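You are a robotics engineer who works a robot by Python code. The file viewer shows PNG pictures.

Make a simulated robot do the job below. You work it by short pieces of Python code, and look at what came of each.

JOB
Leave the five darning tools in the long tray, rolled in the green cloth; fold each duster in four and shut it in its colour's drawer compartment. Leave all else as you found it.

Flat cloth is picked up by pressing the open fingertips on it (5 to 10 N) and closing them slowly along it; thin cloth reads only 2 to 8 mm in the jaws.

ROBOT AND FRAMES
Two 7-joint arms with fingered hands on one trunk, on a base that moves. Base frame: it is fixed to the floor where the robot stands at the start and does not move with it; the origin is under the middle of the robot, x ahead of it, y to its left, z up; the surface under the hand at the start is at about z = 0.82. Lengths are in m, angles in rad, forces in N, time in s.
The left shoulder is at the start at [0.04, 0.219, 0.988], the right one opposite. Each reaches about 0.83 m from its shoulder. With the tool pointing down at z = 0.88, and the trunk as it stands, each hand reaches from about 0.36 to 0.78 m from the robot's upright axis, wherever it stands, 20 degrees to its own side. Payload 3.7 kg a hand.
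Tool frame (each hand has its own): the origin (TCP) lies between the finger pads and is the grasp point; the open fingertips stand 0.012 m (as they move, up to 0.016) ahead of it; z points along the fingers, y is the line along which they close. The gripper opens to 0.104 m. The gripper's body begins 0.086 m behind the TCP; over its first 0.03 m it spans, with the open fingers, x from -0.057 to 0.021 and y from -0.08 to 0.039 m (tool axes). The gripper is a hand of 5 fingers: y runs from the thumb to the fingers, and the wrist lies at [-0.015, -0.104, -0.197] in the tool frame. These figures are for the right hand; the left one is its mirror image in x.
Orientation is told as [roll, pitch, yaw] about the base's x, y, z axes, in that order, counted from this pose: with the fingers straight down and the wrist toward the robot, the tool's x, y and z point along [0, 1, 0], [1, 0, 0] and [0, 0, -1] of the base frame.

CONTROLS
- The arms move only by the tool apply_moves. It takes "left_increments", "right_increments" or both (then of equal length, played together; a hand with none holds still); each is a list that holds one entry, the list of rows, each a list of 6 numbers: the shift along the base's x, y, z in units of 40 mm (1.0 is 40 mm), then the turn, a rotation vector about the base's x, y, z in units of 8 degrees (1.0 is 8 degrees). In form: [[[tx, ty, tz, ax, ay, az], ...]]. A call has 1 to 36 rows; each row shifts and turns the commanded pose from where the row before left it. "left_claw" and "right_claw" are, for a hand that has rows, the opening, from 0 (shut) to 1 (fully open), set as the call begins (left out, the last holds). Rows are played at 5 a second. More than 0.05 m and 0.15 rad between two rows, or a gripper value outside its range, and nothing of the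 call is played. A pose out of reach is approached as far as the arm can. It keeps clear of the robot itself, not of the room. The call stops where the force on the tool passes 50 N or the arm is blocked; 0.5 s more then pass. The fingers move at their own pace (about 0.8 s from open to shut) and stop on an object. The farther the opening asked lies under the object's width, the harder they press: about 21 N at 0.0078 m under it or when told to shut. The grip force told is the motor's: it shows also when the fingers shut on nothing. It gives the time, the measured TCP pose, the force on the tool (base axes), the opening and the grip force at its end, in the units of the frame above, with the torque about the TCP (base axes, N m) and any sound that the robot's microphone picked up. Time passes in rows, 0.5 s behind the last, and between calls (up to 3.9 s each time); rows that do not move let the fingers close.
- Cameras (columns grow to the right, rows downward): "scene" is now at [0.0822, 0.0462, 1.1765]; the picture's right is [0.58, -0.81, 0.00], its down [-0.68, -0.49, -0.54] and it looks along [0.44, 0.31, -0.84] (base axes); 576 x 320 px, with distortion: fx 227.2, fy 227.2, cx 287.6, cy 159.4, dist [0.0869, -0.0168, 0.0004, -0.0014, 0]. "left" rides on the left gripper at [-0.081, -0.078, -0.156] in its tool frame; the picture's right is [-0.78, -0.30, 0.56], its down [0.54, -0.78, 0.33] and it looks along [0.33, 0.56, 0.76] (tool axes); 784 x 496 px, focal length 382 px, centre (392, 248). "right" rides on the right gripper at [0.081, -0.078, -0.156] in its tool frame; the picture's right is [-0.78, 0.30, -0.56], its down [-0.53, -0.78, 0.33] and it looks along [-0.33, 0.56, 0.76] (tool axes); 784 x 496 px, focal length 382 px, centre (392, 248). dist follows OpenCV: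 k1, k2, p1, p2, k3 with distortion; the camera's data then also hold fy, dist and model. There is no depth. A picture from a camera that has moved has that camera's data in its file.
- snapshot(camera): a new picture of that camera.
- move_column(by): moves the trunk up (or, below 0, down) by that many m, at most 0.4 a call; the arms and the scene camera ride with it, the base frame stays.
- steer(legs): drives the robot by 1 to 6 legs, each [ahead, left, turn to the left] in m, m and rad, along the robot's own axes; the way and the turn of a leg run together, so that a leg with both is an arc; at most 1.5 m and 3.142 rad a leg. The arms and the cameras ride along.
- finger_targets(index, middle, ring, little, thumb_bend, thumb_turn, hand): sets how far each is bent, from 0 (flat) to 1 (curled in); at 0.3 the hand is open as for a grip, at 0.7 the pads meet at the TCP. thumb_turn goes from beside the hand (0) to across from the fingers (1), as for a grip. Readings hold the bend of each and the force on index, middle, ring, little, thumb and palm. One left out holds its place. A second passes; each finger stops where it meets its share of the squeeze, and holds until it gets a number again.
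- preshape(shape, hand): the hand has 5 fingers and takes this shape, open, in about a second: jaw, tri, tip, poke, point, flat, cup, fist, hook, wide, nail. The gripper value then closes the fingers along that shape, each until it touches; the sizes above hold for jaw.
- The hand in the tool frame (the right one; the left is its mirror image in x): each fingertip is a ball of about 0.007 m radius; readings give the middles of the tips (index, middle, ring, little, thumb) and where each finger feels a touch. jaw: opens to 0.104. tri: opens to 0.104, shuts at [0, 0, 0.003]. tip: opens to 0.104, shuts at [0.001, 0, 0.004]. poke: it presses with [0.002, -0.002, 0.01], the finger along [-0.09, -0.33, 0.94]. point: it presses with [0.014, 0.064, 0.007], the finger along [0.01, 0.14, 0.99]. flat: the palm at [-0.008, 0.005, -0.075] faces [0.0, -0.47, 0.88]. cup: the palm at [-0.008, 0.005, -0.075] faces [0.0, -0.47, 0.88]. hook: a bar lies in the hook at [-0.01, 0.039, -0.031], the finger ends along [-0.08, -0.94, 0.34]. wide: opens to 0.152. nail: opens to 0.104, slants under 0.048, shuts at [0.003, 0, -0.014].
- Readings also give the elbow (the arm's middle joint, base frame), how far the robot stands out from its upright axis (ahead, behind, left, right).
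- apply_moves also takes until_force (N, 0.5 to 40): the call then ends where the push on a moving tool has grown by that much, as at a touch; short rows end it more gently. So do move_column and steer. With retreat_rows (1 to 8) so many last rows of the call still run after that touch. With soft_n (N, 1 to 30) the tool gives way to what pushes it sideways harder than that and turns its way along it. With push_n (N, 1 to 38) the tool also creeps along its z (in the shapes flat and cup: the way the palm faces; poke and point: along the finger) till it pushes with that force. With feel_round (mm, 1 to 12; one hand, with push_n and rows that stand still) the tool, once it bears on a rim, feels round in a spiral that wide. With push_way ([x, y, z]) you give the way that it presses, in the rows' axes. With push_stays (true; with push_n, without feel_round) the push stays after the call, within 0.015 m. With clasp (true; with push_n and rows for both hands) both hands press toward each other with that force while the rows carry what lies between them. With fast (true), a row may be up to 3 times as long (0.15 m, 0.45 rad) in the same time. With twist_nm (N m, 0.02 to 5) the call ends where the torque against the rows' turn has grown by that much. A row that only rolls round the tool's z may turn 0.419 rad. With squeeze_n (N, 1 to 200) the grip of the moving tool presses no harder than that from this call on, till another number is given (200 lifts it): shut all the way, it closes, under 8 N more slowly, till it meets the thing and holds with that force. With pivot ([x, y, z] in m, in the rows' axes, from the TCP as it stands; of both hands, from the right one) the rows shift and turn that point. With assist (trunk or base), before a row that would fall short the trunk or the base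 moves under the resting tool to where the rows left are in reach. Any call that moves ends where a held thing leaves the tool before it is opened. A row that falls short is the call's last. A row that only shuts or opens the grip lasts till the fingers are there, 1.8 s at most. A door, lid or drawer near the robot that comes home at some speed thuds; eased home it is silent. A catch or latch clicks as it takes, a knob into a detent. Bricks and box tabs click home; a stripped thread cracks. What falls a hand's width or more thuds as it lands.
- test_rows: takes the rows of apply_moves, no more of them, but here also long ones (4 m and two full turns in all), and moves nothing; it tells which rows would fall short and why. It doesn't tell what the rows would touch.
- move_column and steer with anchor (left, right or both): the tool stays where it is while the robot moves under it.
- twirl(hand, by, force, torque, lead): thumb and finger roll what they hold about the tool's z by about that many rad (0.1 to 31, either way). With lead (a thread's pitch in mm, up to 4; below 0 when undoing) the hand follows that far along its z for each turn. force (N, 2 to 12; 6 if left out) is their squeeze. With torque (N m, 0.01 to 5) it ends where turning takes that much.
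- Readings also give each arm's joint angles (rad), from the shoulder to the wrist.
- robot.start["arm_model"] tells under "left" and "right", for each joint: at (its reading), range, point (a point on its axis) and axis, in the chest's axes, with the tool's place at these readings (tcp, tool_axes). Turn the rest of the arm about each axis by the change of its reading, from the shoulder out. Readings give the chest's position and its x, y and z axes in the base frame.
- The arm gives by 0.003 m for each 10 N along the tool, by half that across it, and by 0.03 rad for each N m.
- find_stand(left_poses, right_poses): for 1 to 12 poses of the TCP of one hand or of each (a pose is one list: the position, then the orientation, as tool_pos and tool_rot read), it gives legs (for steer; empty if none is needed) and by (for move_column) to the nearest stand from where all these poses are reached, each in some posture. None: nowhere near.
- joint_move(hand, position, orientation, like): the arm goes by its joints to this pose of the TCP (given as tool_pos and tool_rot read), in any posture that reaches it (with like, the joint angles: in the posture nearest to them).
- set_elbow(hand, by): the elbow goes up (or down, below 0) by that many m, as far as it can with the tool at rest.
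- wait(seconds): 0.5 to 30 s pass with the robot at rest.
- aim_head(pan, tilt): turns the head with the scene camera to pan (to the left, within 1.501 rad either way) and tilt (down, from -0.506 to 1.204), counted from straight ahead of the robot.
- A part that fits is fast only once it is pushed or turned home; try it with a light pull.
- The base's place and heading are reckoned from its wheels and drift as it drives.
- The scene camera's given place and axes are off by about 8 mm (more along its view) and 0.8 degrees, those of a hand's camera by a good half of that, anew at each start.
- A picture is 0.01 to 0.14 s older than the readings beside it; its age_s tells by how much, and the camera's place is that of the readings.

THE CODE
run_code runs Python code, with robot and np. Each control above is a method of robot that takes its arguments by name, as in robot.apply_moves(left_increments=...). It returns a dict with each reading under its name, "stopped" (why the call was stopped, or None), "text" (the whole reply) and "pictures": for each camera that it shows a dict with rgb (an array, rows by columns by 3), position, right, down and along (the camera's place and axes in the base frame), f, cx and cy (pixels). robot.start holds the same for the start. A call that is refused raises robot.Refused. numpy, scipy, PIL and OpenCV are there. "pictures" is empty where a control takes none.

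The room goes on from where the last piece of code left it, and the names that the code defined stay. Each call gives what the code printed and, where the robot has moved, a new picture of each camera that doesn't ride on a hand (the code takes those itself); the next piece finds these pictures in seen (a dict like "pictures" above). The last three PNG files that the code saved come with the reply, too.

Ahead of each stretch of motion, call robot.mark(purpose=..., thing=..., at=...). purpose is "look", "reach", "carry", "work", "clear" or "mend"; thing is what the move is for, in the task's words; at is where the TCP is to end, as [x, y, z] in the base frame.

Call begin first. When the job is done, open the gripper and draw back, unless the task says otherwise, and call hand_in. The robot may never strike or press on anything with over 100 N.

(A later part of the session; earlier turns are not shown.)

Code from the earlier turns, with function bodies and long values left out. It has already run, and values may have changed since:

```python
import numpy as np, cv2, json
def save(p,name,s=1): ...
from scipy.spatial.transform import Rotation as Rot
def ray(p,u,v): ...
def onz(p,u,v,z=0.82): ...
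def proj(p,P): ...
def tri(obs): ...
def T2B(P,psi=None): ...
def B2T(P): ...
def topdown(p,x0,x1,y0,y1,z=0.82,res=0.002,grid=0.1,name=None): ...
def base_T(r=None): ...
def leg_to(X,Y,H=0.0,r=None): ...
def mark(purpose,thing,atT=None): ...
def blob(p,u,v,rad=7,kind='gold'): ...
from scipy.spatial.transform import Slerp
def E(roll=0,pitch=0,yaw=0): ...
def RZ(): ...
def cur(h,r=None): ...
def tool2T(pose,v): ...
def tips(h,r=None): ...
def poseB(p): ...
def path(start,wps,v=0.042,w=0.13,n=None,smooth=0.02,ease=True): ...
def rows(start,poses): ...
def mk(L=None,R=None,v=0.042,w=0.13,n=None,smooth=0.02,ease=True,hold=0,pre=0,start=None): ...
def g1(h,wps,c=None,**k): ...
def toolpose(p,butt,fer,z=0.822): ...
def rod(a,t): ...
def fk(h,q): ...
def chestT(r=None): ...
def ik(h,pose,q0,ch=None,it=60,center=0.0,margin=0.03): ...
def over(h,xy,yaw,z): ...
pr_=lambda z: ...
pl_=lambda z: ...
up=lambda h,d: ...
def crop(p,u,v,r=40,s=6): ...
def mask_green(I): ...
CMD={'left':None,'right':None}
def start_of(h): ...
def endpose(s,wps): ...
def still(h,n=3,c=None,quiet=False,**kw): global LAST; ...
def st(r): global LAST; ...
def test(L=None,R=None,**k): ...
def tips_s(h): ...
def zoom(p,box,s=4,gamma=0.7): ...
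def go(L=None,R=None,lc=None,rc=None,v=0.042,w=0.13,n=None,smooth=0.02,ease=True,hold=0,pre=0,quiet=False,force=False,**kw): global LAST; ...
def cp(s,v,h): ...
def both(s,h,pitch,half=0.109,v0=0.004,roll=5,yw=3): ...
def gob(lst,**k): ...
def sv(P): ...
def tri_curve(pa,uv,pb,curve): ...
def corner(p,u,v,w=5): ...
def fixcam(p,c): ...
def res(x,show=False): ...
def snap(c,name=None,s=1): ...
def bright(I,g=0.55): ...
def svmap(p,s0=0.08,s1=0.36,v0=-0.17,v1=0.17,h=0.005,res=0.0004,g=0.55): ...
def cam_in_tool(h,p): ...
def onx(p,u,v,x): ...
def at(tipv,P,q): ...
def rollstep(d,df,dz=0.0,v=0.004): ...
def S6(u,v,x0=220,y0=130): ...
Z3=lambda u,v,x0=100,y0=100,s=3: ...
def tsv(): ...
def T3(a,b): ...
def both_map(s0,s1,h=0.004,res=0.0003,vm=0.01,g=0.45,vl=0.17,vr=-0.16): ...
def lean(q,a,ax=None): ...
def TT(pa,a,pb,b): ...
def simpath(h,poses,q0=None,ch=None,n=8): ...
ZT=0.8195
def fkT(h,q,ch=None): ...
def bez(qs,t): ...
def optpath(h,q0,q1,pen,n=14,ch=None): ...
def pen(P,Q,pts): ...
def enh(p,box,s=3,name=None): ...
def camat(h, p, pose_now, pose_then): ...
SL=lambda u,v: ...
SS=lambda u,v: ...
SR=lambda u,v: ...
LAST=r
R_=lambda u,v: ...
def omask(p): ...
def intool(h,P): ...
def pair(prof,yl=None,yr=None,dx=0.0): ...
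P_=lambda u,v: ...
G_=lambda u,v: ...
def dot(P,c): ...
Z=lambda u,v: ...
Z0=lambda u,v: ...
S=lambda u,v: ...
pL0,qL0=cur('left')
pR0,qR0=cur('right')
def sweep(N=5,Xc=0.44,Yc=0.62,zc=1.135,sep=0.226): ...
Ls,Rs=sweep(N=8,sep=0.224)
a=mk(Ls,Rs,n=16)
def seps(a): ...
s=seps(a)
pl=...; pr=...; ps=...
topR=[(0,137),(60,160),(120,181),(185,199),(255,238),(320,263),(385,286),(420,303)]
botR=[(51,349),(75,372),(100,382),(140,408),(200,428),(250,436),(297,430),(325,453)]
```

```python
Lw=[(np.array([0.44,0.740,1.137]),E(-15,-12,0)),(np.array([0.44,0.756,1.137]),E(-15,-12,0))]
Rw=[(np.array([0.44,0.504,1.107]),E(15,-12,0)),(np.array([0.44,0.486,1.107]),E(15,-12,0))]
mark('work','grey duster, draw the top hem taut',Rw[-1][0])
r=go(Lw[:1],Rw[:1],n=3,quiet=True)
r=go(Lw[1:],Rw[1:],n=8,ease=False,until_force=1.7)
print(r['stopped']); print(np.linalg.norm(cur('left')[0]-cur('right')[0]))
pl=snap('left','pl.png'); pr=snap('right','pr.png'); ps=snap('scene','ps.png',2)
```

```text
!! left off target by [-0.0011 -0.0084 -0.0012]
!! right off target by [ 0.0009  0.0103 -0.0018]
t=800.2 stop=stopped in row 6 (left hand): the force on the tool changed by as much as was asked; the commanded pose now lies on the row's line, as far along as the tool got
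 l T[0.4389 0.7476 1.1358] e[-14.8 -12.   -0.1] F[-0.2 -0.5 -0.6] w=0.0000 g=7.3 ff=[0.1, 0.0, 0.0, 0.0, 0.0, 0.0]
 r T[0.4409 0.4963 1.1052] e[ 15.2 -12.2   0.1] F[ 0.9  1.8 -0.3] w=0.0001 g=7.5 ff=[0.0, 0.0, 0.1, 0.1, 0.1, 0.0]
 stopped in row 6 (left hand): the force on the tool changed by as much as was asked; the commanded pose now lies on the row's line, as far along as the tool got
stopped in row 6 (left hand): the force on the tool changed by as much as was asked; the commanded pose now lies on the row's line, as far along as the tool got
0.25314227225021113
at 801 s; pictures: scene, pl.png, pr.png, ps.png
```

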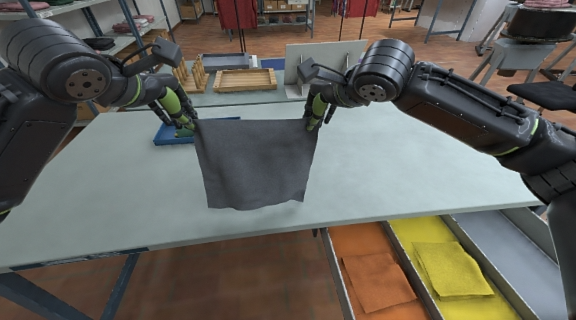

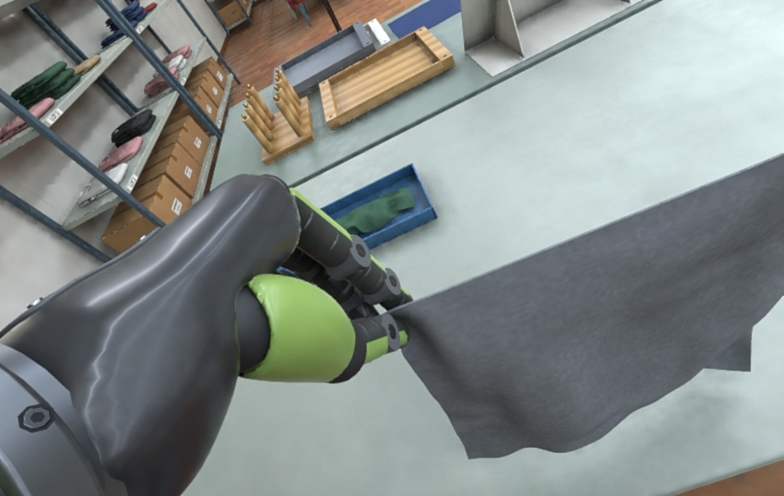

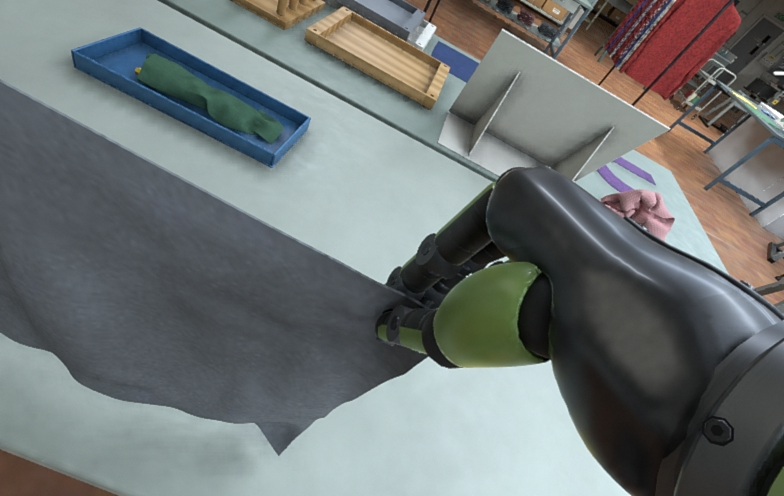

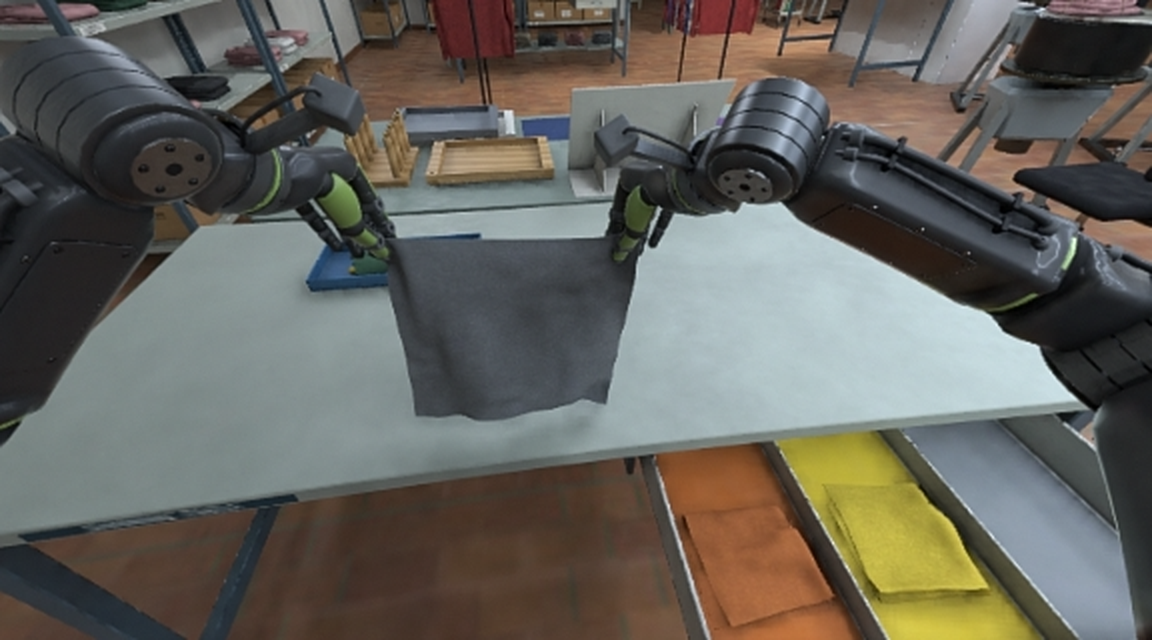

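```python
print('BL',TT(pl,(469,458),ps,(207.5,207.5)))
print('BR',TT(pl,(751,371),pr,(279,455)),TT(ps,(303.3,201.7),pr,(279,455)))
topR=[(0,82),(100,135),(200,188),(300,241),(390,288)]
for uv in [(420,298),(470,279),(560,243),(650,208),(720,179),(783,154)]:
    print(uv,tri_curve(pl,uv,pr,topR))
topS=[(195,119.3),(250,119.2),(305,119)]
for uv in [(420,298),(470,279),(560,243),(650,208),(720,179),(783,154)]:
    print('s',uv,tri_curve(pl,uv,ps,topS))
for uv in [(100,135),(200,188),(300,241),(385,286)]:
    print('r',uv,tri_curve(pr,uv,ps,topS))
print(np.round(tips('left'),4)); print(np.round(tips('right'),4))
print(LAST['left_joint angles'],LAST['right_joint angles'],LAST['chest position'])
```

```text
BL (array([0.447 , 0.7795, 0.8496]), np.float64(0.0003))
BR (array([0.4306, 0.5022, 0.8401]), np.float64(0.0004)) (array([0.4303, 0.5023, 0.8429]), np.float64(0.0002))
(420, 298) (array([0.4824, 0.7367, 1.0857]), 0.0017)
(470, 279) (array([0.4566, 0.7031, 1.1145]), 0.0006)
(560, 243) (array([0.4438, 0.6569, 1.1267]), 0.0)
(650, 208) (array([0.4387, 0.6158, 1.1294]), 0.0)
(720, 179) (array([0.4412, 0.5802, 1.1238]), 0.0)
(783, 154) (array([0.4391, 0.5536, 1.1242]), 0.0)
s (420, 298) (array([0.4406, 0.7293, 1.1379]), 0.0002)
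s (470, 279) (array([0.439 , 0.7039, 1.1371]), 0.0)
s (560, 243) (array([0.4383, 0.6594, 1.1342]), 0.0001)
s (650, 208) (array([0.4374, 0.6169, 1.1313]), 0.0001)
s (720, 179) (array([0.4383, 0.5836, 1.1282]), 0.0001)
s (783, 154) (array([0.4377, 0.5556, 1.1263]), 0.0)
r (100, 135) (array([0.4368, 0.64  , 1.1335]), 0.0)
r (200, 188) (array([0.4373, 0.599 , 1.1299]), 0.0002)
r (300, 241) (array([0.4371, 0.5532, 1.1265]), 0.0)
r (385, 286) (array([0.4376, 0.5105, 1.1227]), 0.0002)
[[0.4458 0.7394 1.1338]
 [0.4426 0.7578 1.1305]
 [0.4394 0.7749 1.1289]
 [0.4413 0.7928 1.136 ]
 [0.4337 0.747  1.1306]]
[[0.4453 0.5038 1.1033]
 [0.4469 0.4874 1.0993]
 [0.4424 0.4702 1.0988]
 [0.4422 0.4528 1.1062]
 [0.4341 0.4963 1.0999]]
[1.279, 0.571, -0.714, 1.88, 0.852, -1.632, 0.958] [1.48, 0.799, -1.117, 1.92, 0.995, -1.328, 1.133] [-0.3584, 0.5293, 1.1679]
at 801 s; pictures: none, as the robot has not moved
```

```python
YL,YR=0.746,0.498; DEL=0.019
def pair2(prof,dl=DEL,dx=0.0):
    Lw=[];Rw=[]
    for x,h,p,ro,th in prof:
        t=np.radians(th)
        Lw.append((np.array([x+dx/2,YL,ZT+h]),E(-ro,p,0)))
        Rw.append((np.array([x-dl*np.cos(t)-dx/2,YR,ZT+h-dl*np.sin(t)]),E(ro,p,0)))
    return Lw,Rw
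prof1=[(0.37,0.312,-5,15,90),(0.315,0.303,0,15,90),(0.318,0.258,0,15,90)]
prof2=[(0.385,0.228,0,15,80),(0.48,0.198,0,15,72),(0.54,0.168,0,15,66)]
CMD['left']=None; CMD['right']=None
Lw,Rw=pair2(prof1+prof2)
print(simpath('left',Lw)); print(simpath('right',Rw))
a=mk(Lw,Rw,n=26,smooth=0.012); print(seps(a))
print('\n'.join(l for l in robot.test_rows(**a)['text'].split('\n') if 'fingertips' not in l)[:1500])
```

```text
[0.37  0.746 1.132] [ 1.47  0.74 -0.94  2.04  1.13 -1.62  1.21] 0.0 elbow [0.17 1.05 1.16]
[0.315 0.746 1.122] [ 1.67  0.86 -1.15  2.18  1.33 -1.56  1.38] 0.0 elbow [0.14 1.08 1.2 ]
[0.318 0.746 1.078] [ 1.68  0.91 -1.33  2.23  1.25 -1.41  1.43] 0.0 elbow [0.13 1.09 1.2 ]
[0.385 0.746 1.048] [ 1.63  0.84 -1.42  2.01  1.17 -1.27  1.3 ] 0.0 elbow [0.15 1.07 1.19]
[0.48  0.746 1.018] [ 1.56  0.68 -1.45  1.61  1.16 -1.12  1.08] 0.0 elbow [0.18 1.03 1.17]
[0.54  0.746 0.988] [ 1.5   0.54 -1.43  1.3   1.18 -1.03  0.9 ] 0.0 elbow [0.21 0.99 1.15]
[ 1.4981  0.5435 -1.4291  1.2959  1.1821 -1.0264  0.9038]
[0.37  0.498 1.112] [ 1.59  0.86 -1.16  2.07  1.19 -1.45  1.26] 0.0 elbow [0.15 0.18 1.18]
[0.315 0.498 1.104] [ 1.7   0.93 -1.25  2.21  1.33 -1.47  1.38] 0.0 elbow [0.13 0.17 1.2 ]
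[0.318 0.498 1.059] [ 1.67  0.97 -1.38  2.26  1.21 -1.36  1.42] 0.0 elbow [0.12 0.16 1.19]
[0.382 0.498 1.029] [ 1.6   0.89 -1.45  2.04  1.14 -1.23  1.3 ] 0.0 elbow [0.14 0.17 1.18]
[0.474 0.498 0.999] [ 1.53  0.73 -1.46  1.65  1.14 -1.1   1.09] 0.0 elbow [0.18 0.21 1.16]
[0.532 0.498 0.97 ] [ 1.47  0.59 -1.44  1.35  1.16 -1.    0.92] 0.0 elbow [0.2  0.25 1.14]
[ 1.4682  0.5931 -1.4384  1.3485  1.159  -1.0034  0.9206]
[0.253 0.252 0.251 0.25  0.249 0.249 0.249 0.249 0.248 0.248 0.248 0.249 0.249 0.249 0.249 0.249 0.249 0.249 0.249 0.249 0.249 0.249 0.249 0.249 0.249 0.249]
every row is in reach
at 801 s; pictures: scene
```

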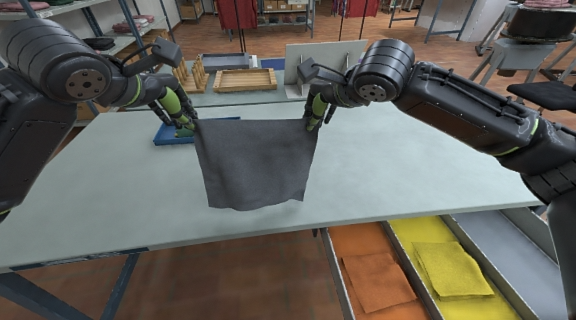

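```python
mark('work','grey duster, lay its lower half flat on the table',Rw[-1][0])
r=go(Lw,Rw,n=28,smooth=0.012,hold=1)
pl=snap('left','pl.png'); pr=snap('right','pr.png'); ps=snap('scene','ps.png',2)
```

```text
t=807.3 stop=None
 l T[0.5395 0.7461 0.9901] e[-15.5   0.1   0.2] F[-0.7 -0.6  0.4] w=0.0000 g=7.8 ff=[0.0, 0.0, 0.0, 0.0, 0.0, 0.0]
 r T[0.5321 0.4972 0.9723] e[14.7  0.1  0.5] F[-0.5  0.6 -1. ] w=0.0001 g=7.7 ff=[0.1, 0.1, 0.0, 0.0, 0.0, 0.0]
at 808 s; pictures: scene, pl.png, pr.png, ps.png
```

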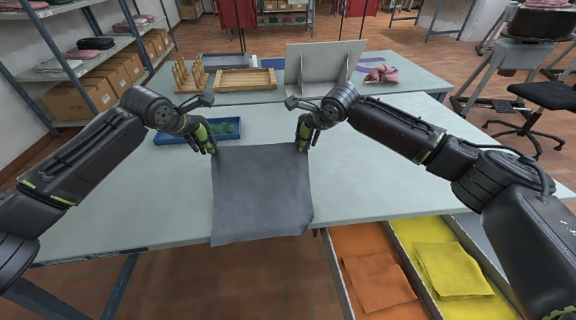

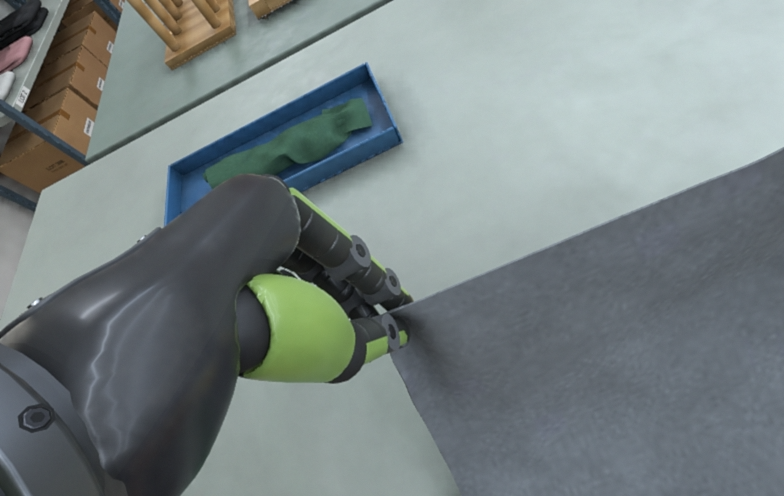

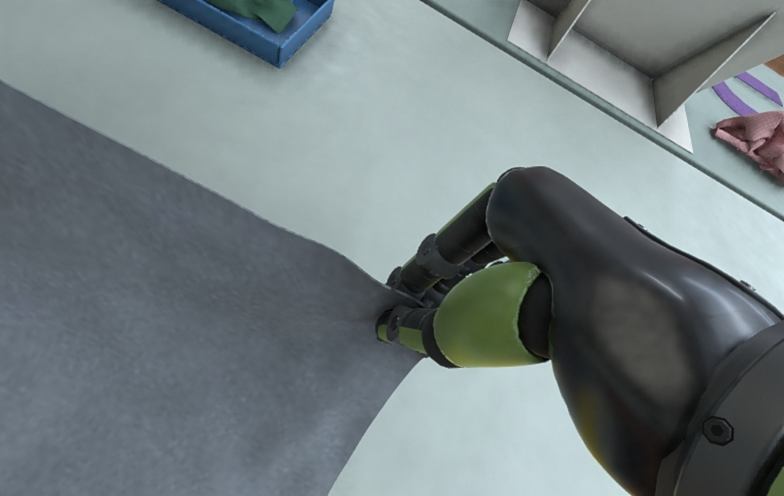

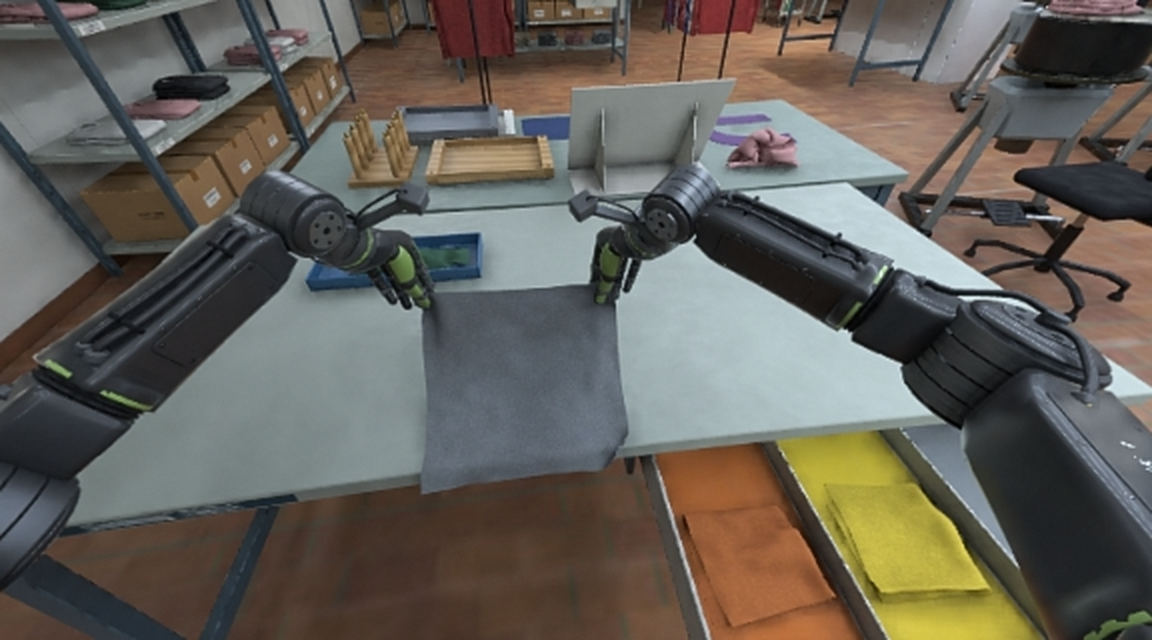

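```python
zoom(ps,(195,175,335,260),7,0.7).save('a.png')
enh(ps,(270,190,330,250),14,'b.png')
topdown(ps,0.25,0.65,0.40,0.85,z=ZT,res=0.0006,grid=0.05,name='c.png')
for uv in [(210.5,246.5),(250,241),(300,235),(307,228),(313.5,218),(311,195),(212,215),(213,200)]:
    print(uv,np.round(B2T(onz(ps,*uv,z=ZT+0.002)),4))
```

```text
(210.5, 246.5) [0.3409 0.7649 0.8215]
(250, 241) [0.3396 0.6644 0.8215]
(300, 235) [0.3364 0.5299 0.8215]
(307, 228) [0.3546 0.5065 0.8215]
(313.5, 218) [0.384  0.4807 0.8215]
(311, 195) [0.4699 0.468  0.8215]
(212, 215) [0.44   0.772  0.8215]
(213, 200) [0.4969 0.775  0.8215]
at 808 s; pictures: a.png, b.png, c.png
```

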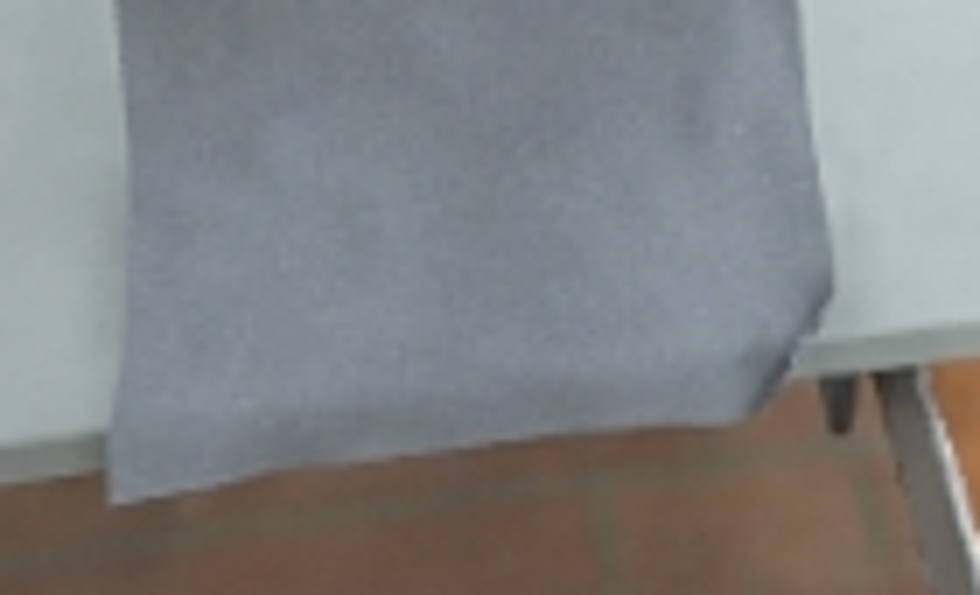

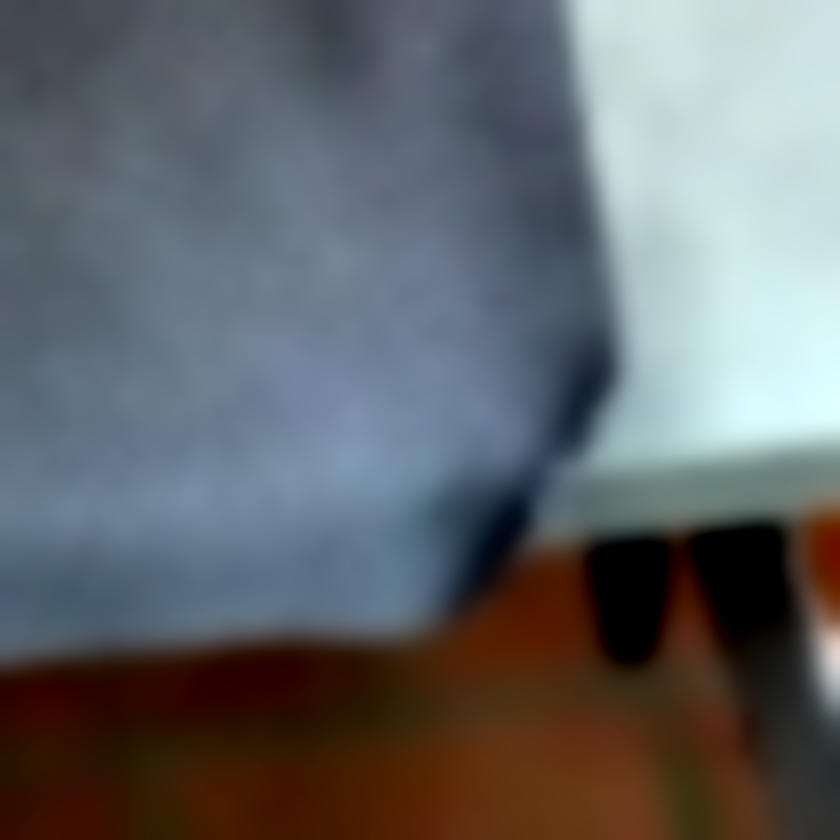

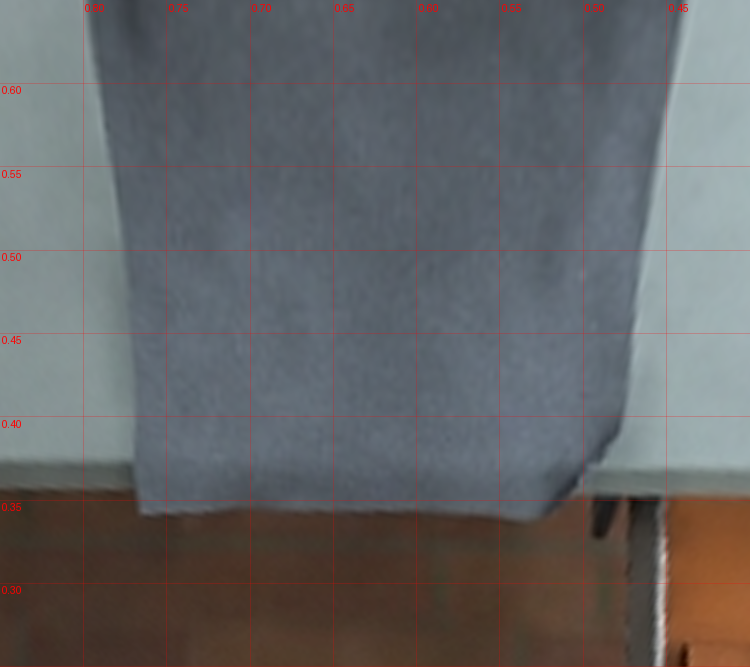

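```python
profb=[(0.46,0.232,0,15,75),(0.37,0.268,0,15,90),(0.312,0.272,0,15,90)]
Lw,Rw=pair2(profb)
a=mk(Lw,Rw,n=12); print(seps(a))
mark('mend','grey duster, let the turned-under corner drop out',Rw[-1][0])
r=go(Lw,Rw,n=12,hold=3)
pl=snap('left','pl.png'); pr=snap('right','pr.png'); ps=snap('scene','ps.png',2)
```

```text
[0.25  0.249 0.249 0.249 0.249 0.249 0.249 0.249 0.249 0.249 0.249 0.249]
t=811.1 stop=None
 l T[0.3125 0.7476 1.0907] e[-15.5   0.1   0.2] F[-0.5 -0.6  0.1] w=0.0000 g=7.7 ff=[0.0, 0.1, 0.0, 0.1, 0.0, 0.1]
 r T[0.31   0.4977 1.0733] e[14.7 -0.1  0.3] F[-0.1  0.  -0.4] w=0.0001 g=7.7 ff=[0.0, 0.1, 0.0, 0.1, 0.1, 0.0]
at 812 s; pictures: scene, pl.png, pr.png, ps.png
```

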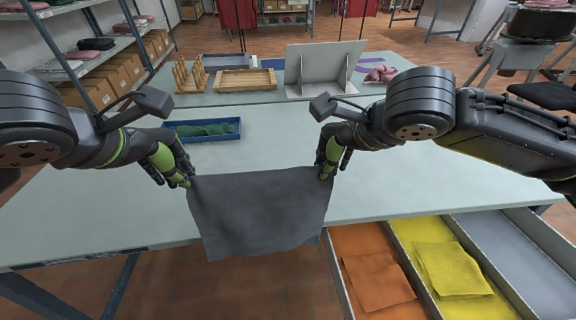

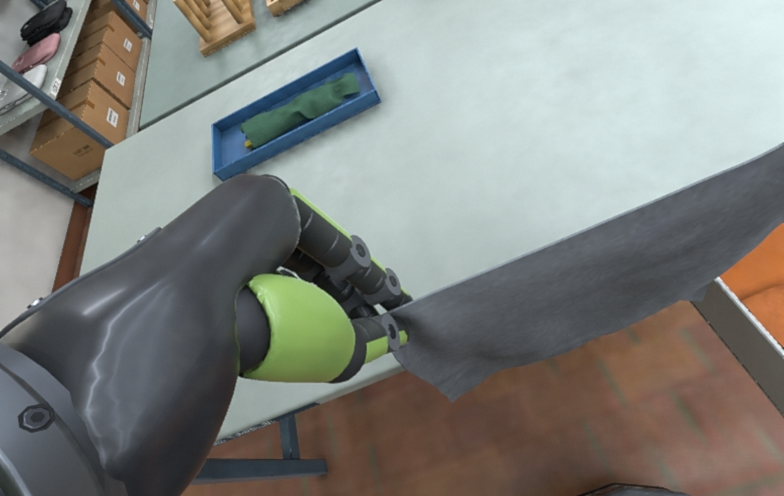

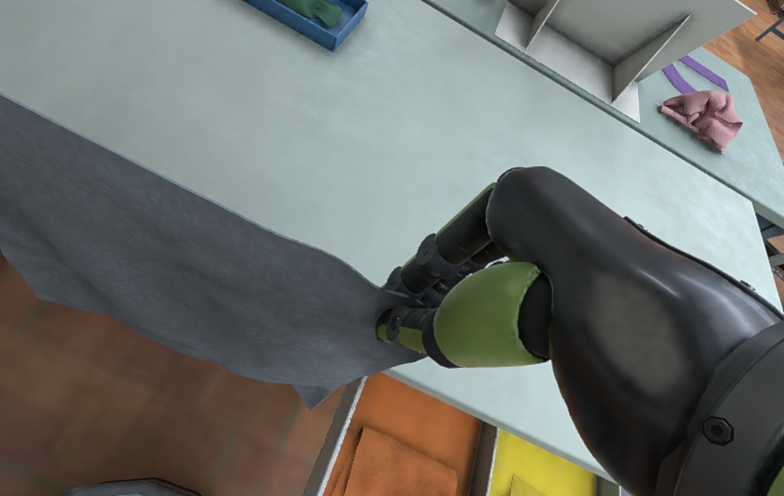

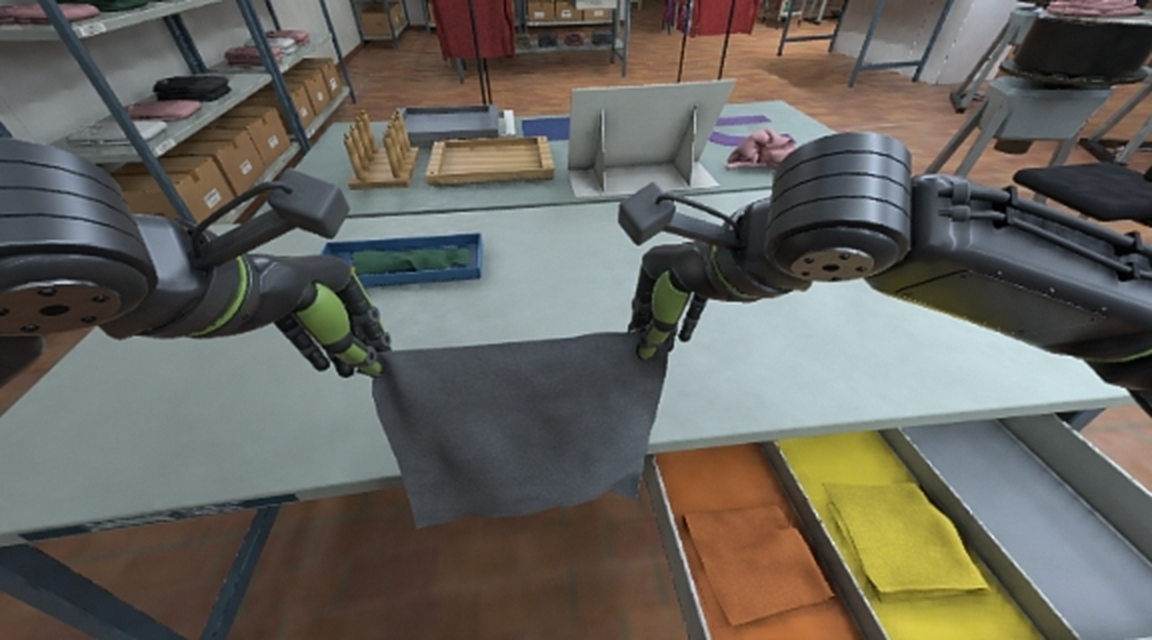

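```python
print('BR',TT(pl,(703,300),pr,(311,410)),'BL',TT(pl,(452,401),ps,(208.5,264)))
prof=[(0.32,0.236,0,15,90),(0.385,0.213,0,15,84),(0.48,0.192,0,15,68),(0.55,0.165,0,15,60),(0.593,0.135,0,15,58)]
Lw,Rw=pair2(prof)
a=mk(Lw,Rw,n=24,smooth=0.012); print(seps(a))
mark('work','grey duster, lay its lower half flat on the table',Rw[-1][0])
r=go(Lw,Rw,n=24,smooth=0.012,hold=1)
pl=snap('left','pl.png'); pr=snap('right','pr.png'); ps=snap('scene','ps.png',2)
topdown(ps,0.25,0.65,0.40,0.85,z=ZT,res=0.0006,grid=0.05,name='c.png')
```

```text
BR (array([0.304 , 0.4891, 0.8076]), np.float64(0.0116)) BL (array([0.3244, 0.7778, 0.767 ]), np.float64(0.0014))
[0.25  0.25  0.249 0.249 0.249 0.249 0.249 0.249 0.249 0.249 0.249 0.249 0.249 0.249 0.249 0.249 0.249 0.249 0.249 0.249 0.249 0.249 0.249 0.249]
t=817.4 stop=None
 l T[0.5929 0.749  0.956 ] e[-15.5   0.1   0.2] F[-0.1  0.3  0.1] w=0.0000 g=7.9 ff=[0.0, 0.0, 0.0, 0.1, 0.1, 0.0]
 r T[0.5823 0.4963 0.9394] e[14.7 -0.1  0.5] F[ 0.1 -0.2  0.7] w=0.0001 g=7.7 ff=[0.1, 0.0, 0.1, 0.0, 0.1, 0.0]
at 818 s; pictures: scene, pr.png, ps.png, c.png
```

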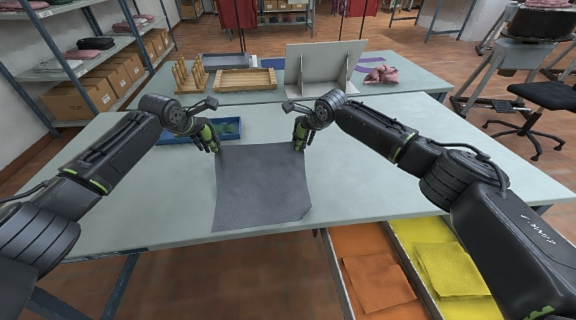

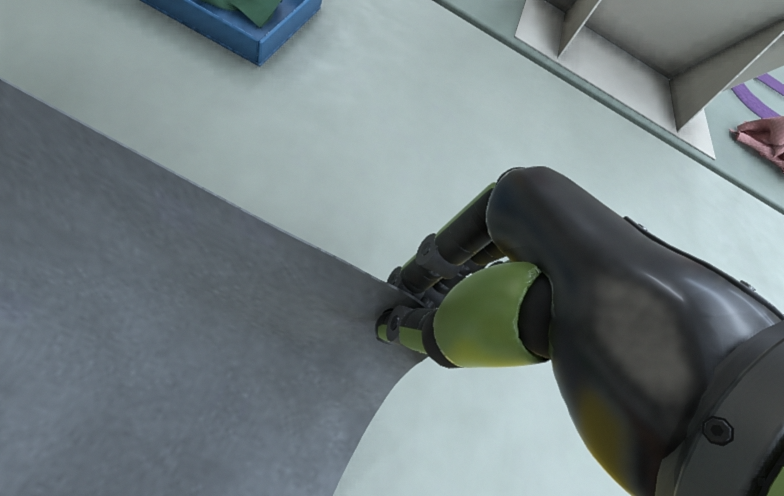

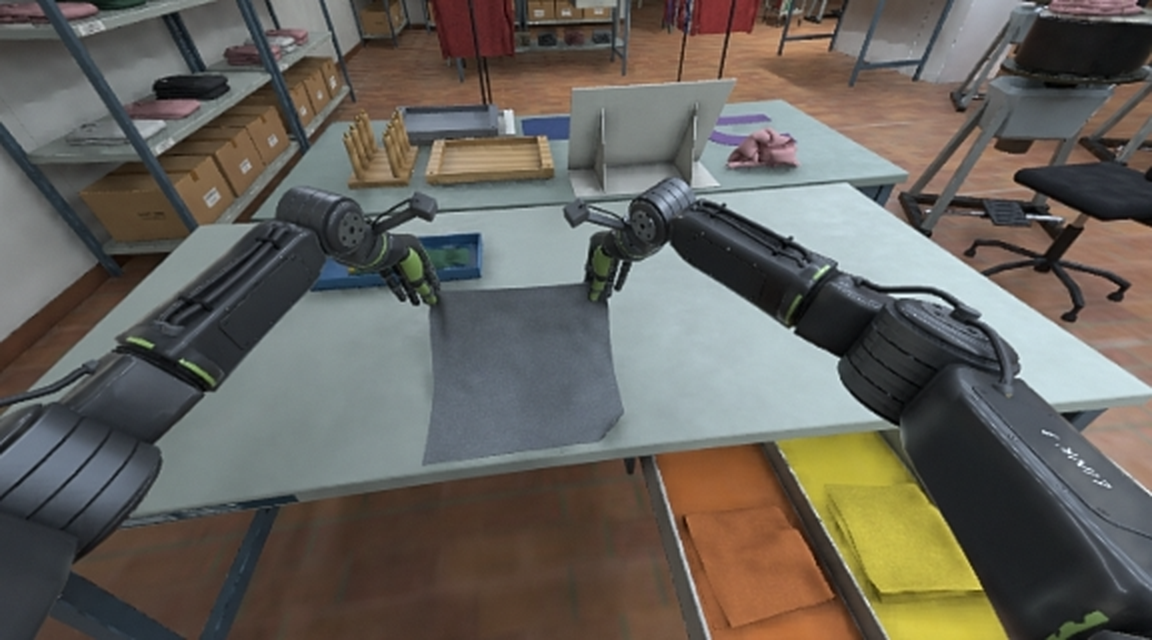

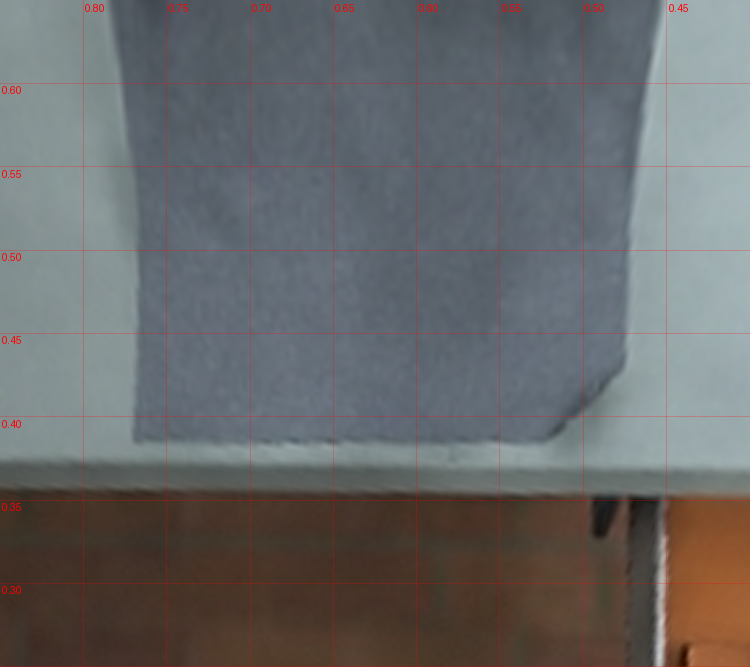

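```python
ims=[snap('scene') for _ in range(6)]
pa=dict(ims[0]); pa['rgb']=np.mean([p['rgb'].astype(float) for p in ims],0).round().astype(np.uint8)
enh(pa,(275,180,330,235),16,'a.png')
zoom(pa,(275,180,330,235),16,0.7).save('b.png')
save(pl,'pl.png')
```

```text
at 818 s; pictures: a.png, b.png, pl.png
```

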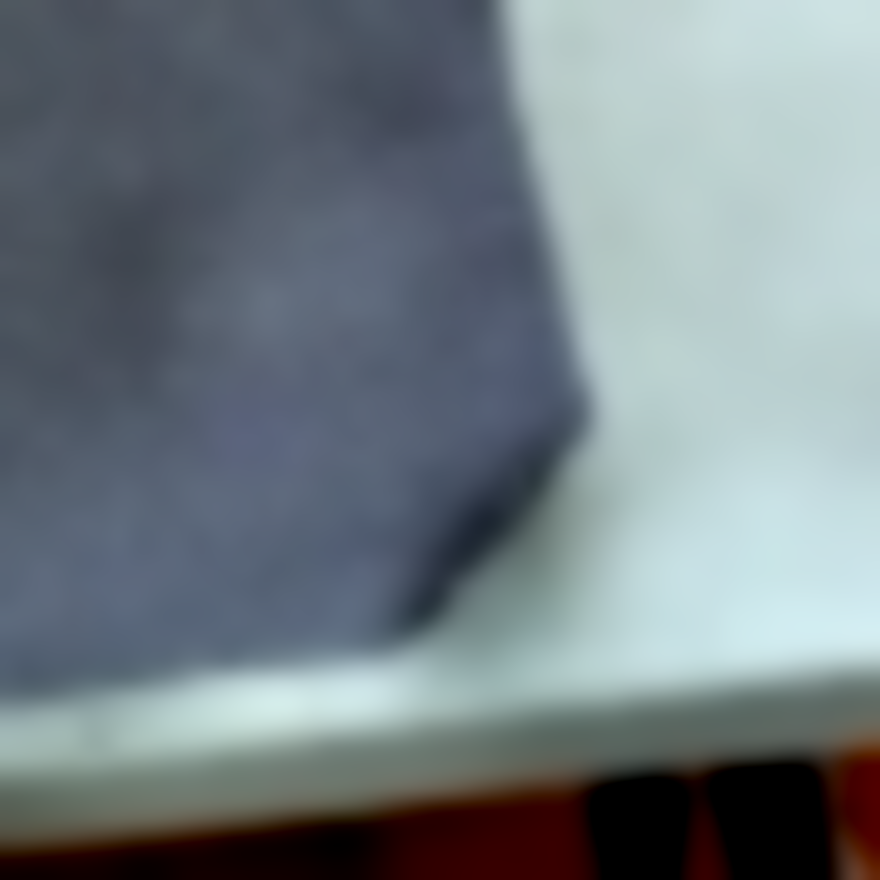

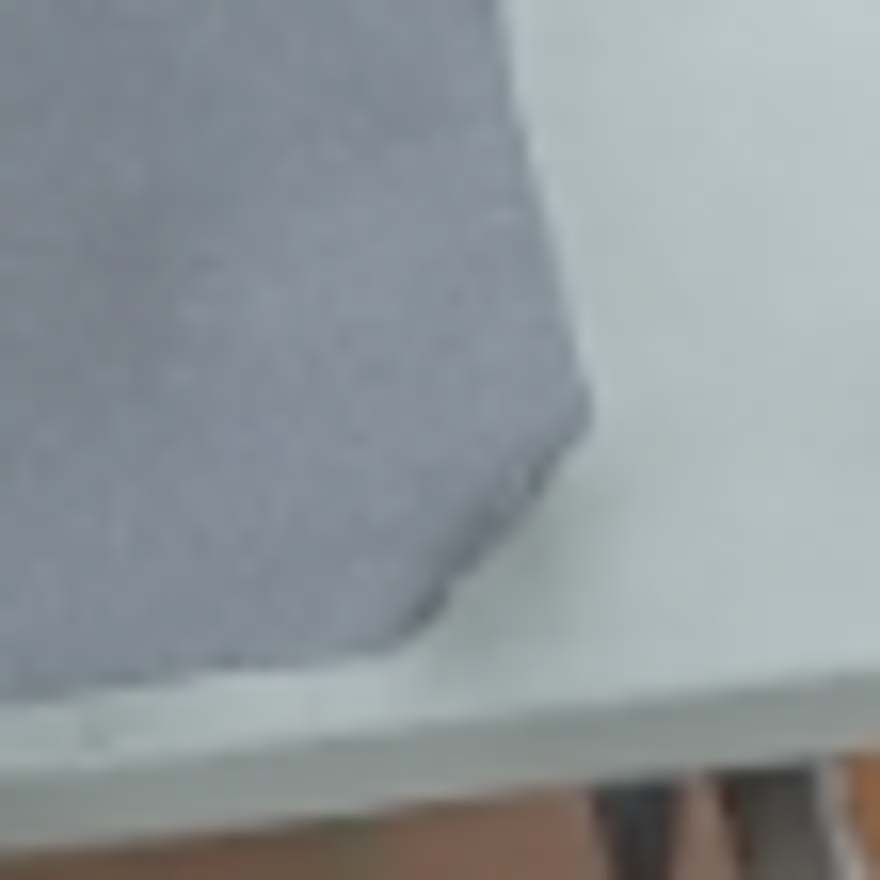

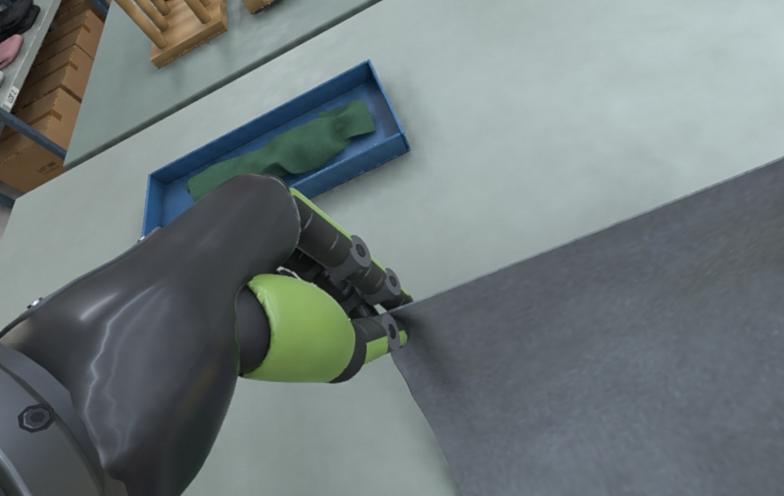

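```python
prof=[(0.597,0.10,0,15,70),(0.545,0.097,-15,12,115),(0.478,0.074,-35,10,148),(0.422,0.040,-52,8,168)]
Lw,Rw=pair2(prof)
print(simpath('left',Lw)); print(simpath('right',Rw))
a=mk(Lw,Rw,n=22,smooth=0.01); print(seps(a))
mark('work','grey duster, first fold',Rw[-1][0])
if seps(a).max()<0.2545:
    r=go(Lw,Rw,n=22,smooth=0.01,hold=1)
    pl=snap('left','pl.png'); pr=snap('right','pr.png'); ps=snap('scene')
    topdown(ps,0.25,0.65,0.40,0.85,z=ZT,res=0.0006,grid=0.05,name='c.png')
```

```text
[0.597 0.746 0.92 ] [ 1.25  0.31 -1.04  0.89  0.96 -1.01  0.58] 0.0 elbow [0.22 0.93 1.08]
[0.545 0.746 0.916] [ 1.06  0.54 -1.08  1.48  0.55 -0.96  0.98] 0.0 elbow [0.18 1.   1.04]
[0.478 0.746 0.894] [ 0.7   0.66 -1.04  1.85 -0.18 -0.91  1.34] 0.0 elbow [0.1  1.03 0.98]
[0.422 0.746 0.86 ] [ 0.34  0.63 -0.98  1.88 -0.96 -0.85  1.69] 0.0 elbow [0.03 1.02 0.92]
[ 0.3406  0.6325 -0.9835  1.8811 -0.9552 -0.8483  1.6915]
[0.591 0.498 0.902] [ 1.28  0.38 -1.22  0.94  1.07 -0.92  0.64] 0.0 elbow [0.22 0.31 1.09]
[0.553 0.498 0.899] [ 1.14  0.59 -1.25  1.43  0.59 -0.85  1.06] 0.0 elbow [0.18 0.25 1.06]
[0.494 0.498 0.883] [ 0.79  0.7  -1.15  1.78 -0.19 -0.85  1.46] 0.0 elbow [0.12 0.22 0.99]
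[0.441 0.498 0.856] [ 0.45  0.68 -1.08  1.82 -0.94 -0.87  1.79] 0.0 elbow [0.05 0.22 0.94]
[ 0.4476  0.677  -1.0803  1.8226 -0.9366 -0.8676  1.7877]
[0.253 0.251 0.249 0.249 0.249 0.249 0.249 0.249 0.249 0.249 0.249 0.249 0.249 0.249 0.249 0.249 0.249 0.249 0.249 0.249 0.249 0.249]
t=823.2 stop=None
 l T[0.4209 0.7483 0.8597] e[ -8.7 -51.6   0.5] F[-0.1  0.5 -0.8] w=0.0000 g=7.5 ff=[0.0, 0.0, 0.0, 0.0, 0.0, 0.0]
 r T[0.4386 0.4984 0.8582] e[  7.2 -51.7   0.7] F[ 0.8  0.4 -0.2] w=0.0001 g=7.7 ff=[0.1, 0.0, 0.0, 0.0, 0.1, 0.1]
at 824 s; pictures: scene, pl.png, pr.png, c.png
```

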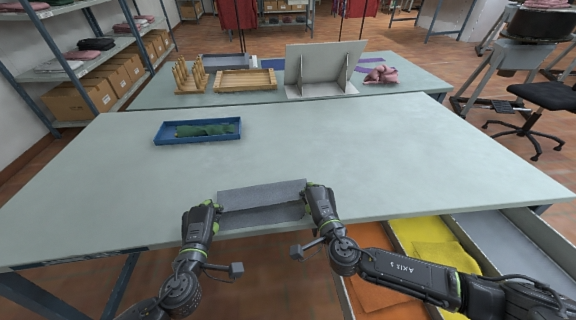

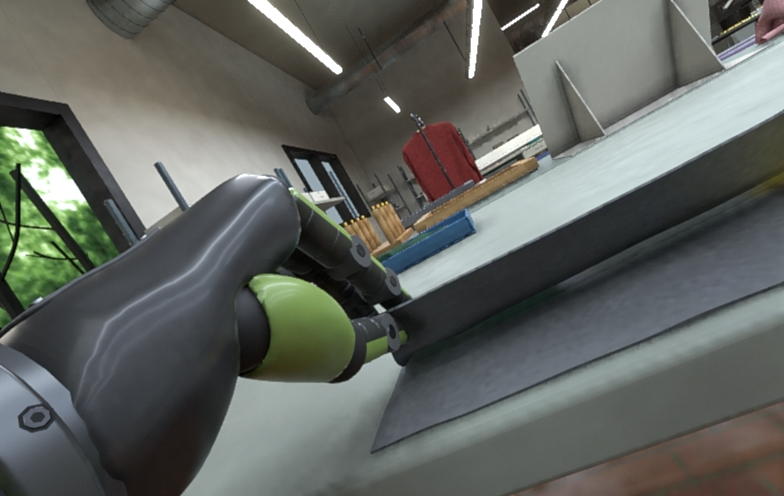

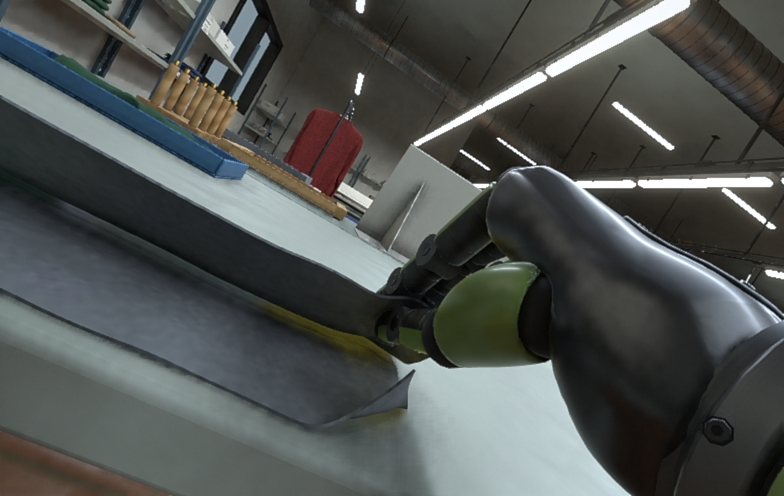

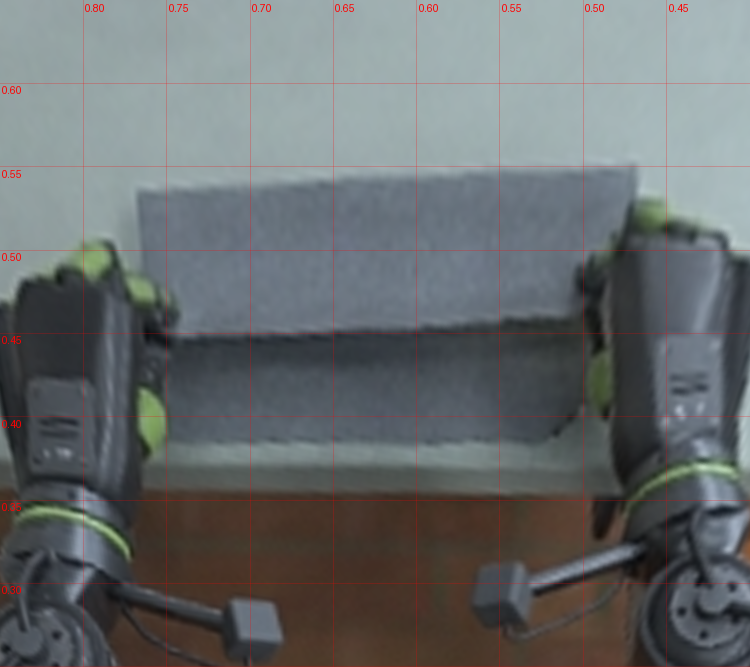

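```python
for uv in [(371,452),(480,406),(600,357),(700,317),(783,287)]: print('L bottom hem',np.round(B2T(onz(pl,*uv,z=ZT+0.002)),4))
for uv in [(5,291),(100,337),(200,378),(305,426)]: print('R bottom hem',np.round(B2T(onz(pr,*uv,z=ZT+0.002)),4))
for uv in [(500,450),(700,352)]: pass
topR=[(0,95),(100,150),(200,205),(300,257),(350,279),(385,296),(420,300)]
topS=[(219,207.5),(260,203.5),(303,199.5)]
for uv in [(420,296),(500,264),(600,222),(700,182),(770,154)]: print('top',uv,tri_curve(pl,uv,ps,topS))
for uv in [(5,98),(100,150),(200,205),(300,257),(385,296)]: print('topR',uv,tri_curve(pr,uv,ps,topS))
print(np.round(tips('left'),4)); print(np.round(tips('right'),4))
zoom(pr,(280,250,480,450),5,0.6).save('b.png'); zoom(ps,(200,165,340,250),7,0.7).save('a.png')
```

```text
L bottom hem [0.3858 0.7714 0.8215]
L bottom hem [0.3852 0.7205 0.8215]
L bottom hem [0.3837 0.6728 0.8215]
L bottom hem [0.3822 0.6387 0.8215]
L bottom hem [0.3794 0.6148 0.8215]
R bottom hem [0.3836 0.6224 0.8215]
R bottom hem [0.3814 0.5941 0.8215]
R bottom hem [0.3825 0.5631 0.8215]
R bottom hem [0.3811 0.5253 0.8215]
top (420, 296) (array([0.4305, 0.7292, 0.8612]), 0.0001)
top (500, 264) (array([0.4327, 0.6874, 0.8566]), 0.0001)
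top (600, 222) (array([0.4346, 0.6385, 0.8522]), 0.0001)
top (700, 182) (array([0.4375, 0.5935, 0.847 ]), 0.0002)
top (770, 154) (array([0.4388, 0.5646, 0.844 ]), 0.0)
topR (5, 98) (array([0.4277, 0.6731, 0.862 ]), 0.0001)
topR (100, 150) (array([0.4264, 0.6383, 0.8621]), 0.0002)
topR (200, 205) (array([0.4251, 0.5979, 0.8621]), 0.0002)
topR (300, 257) (array([0.4227, 0.5538, 0.8633]), 0.0)
topR (385, 296) (array([0.4186, 0.5141, 0.8668]), 0.0001)
[[0.4283 0.7405 0.8621]
 [0.4261 0.7591 0.8587]
 [0.4231 0.7761 0.8565]
 [0.4184 0.7933 0.8643]
 [0.4201 0.7484 0.8531]]
[[0.4439 0.5055 0.8589]
 [0.446  0.4886 0.8583]
 [0.4411 0.4716 0.8564]
 [0.4346 0.4553 0.8635]
 [0.4366 0.4978 0.8498]]
at 824 s; pictures: b.png, a.png
```

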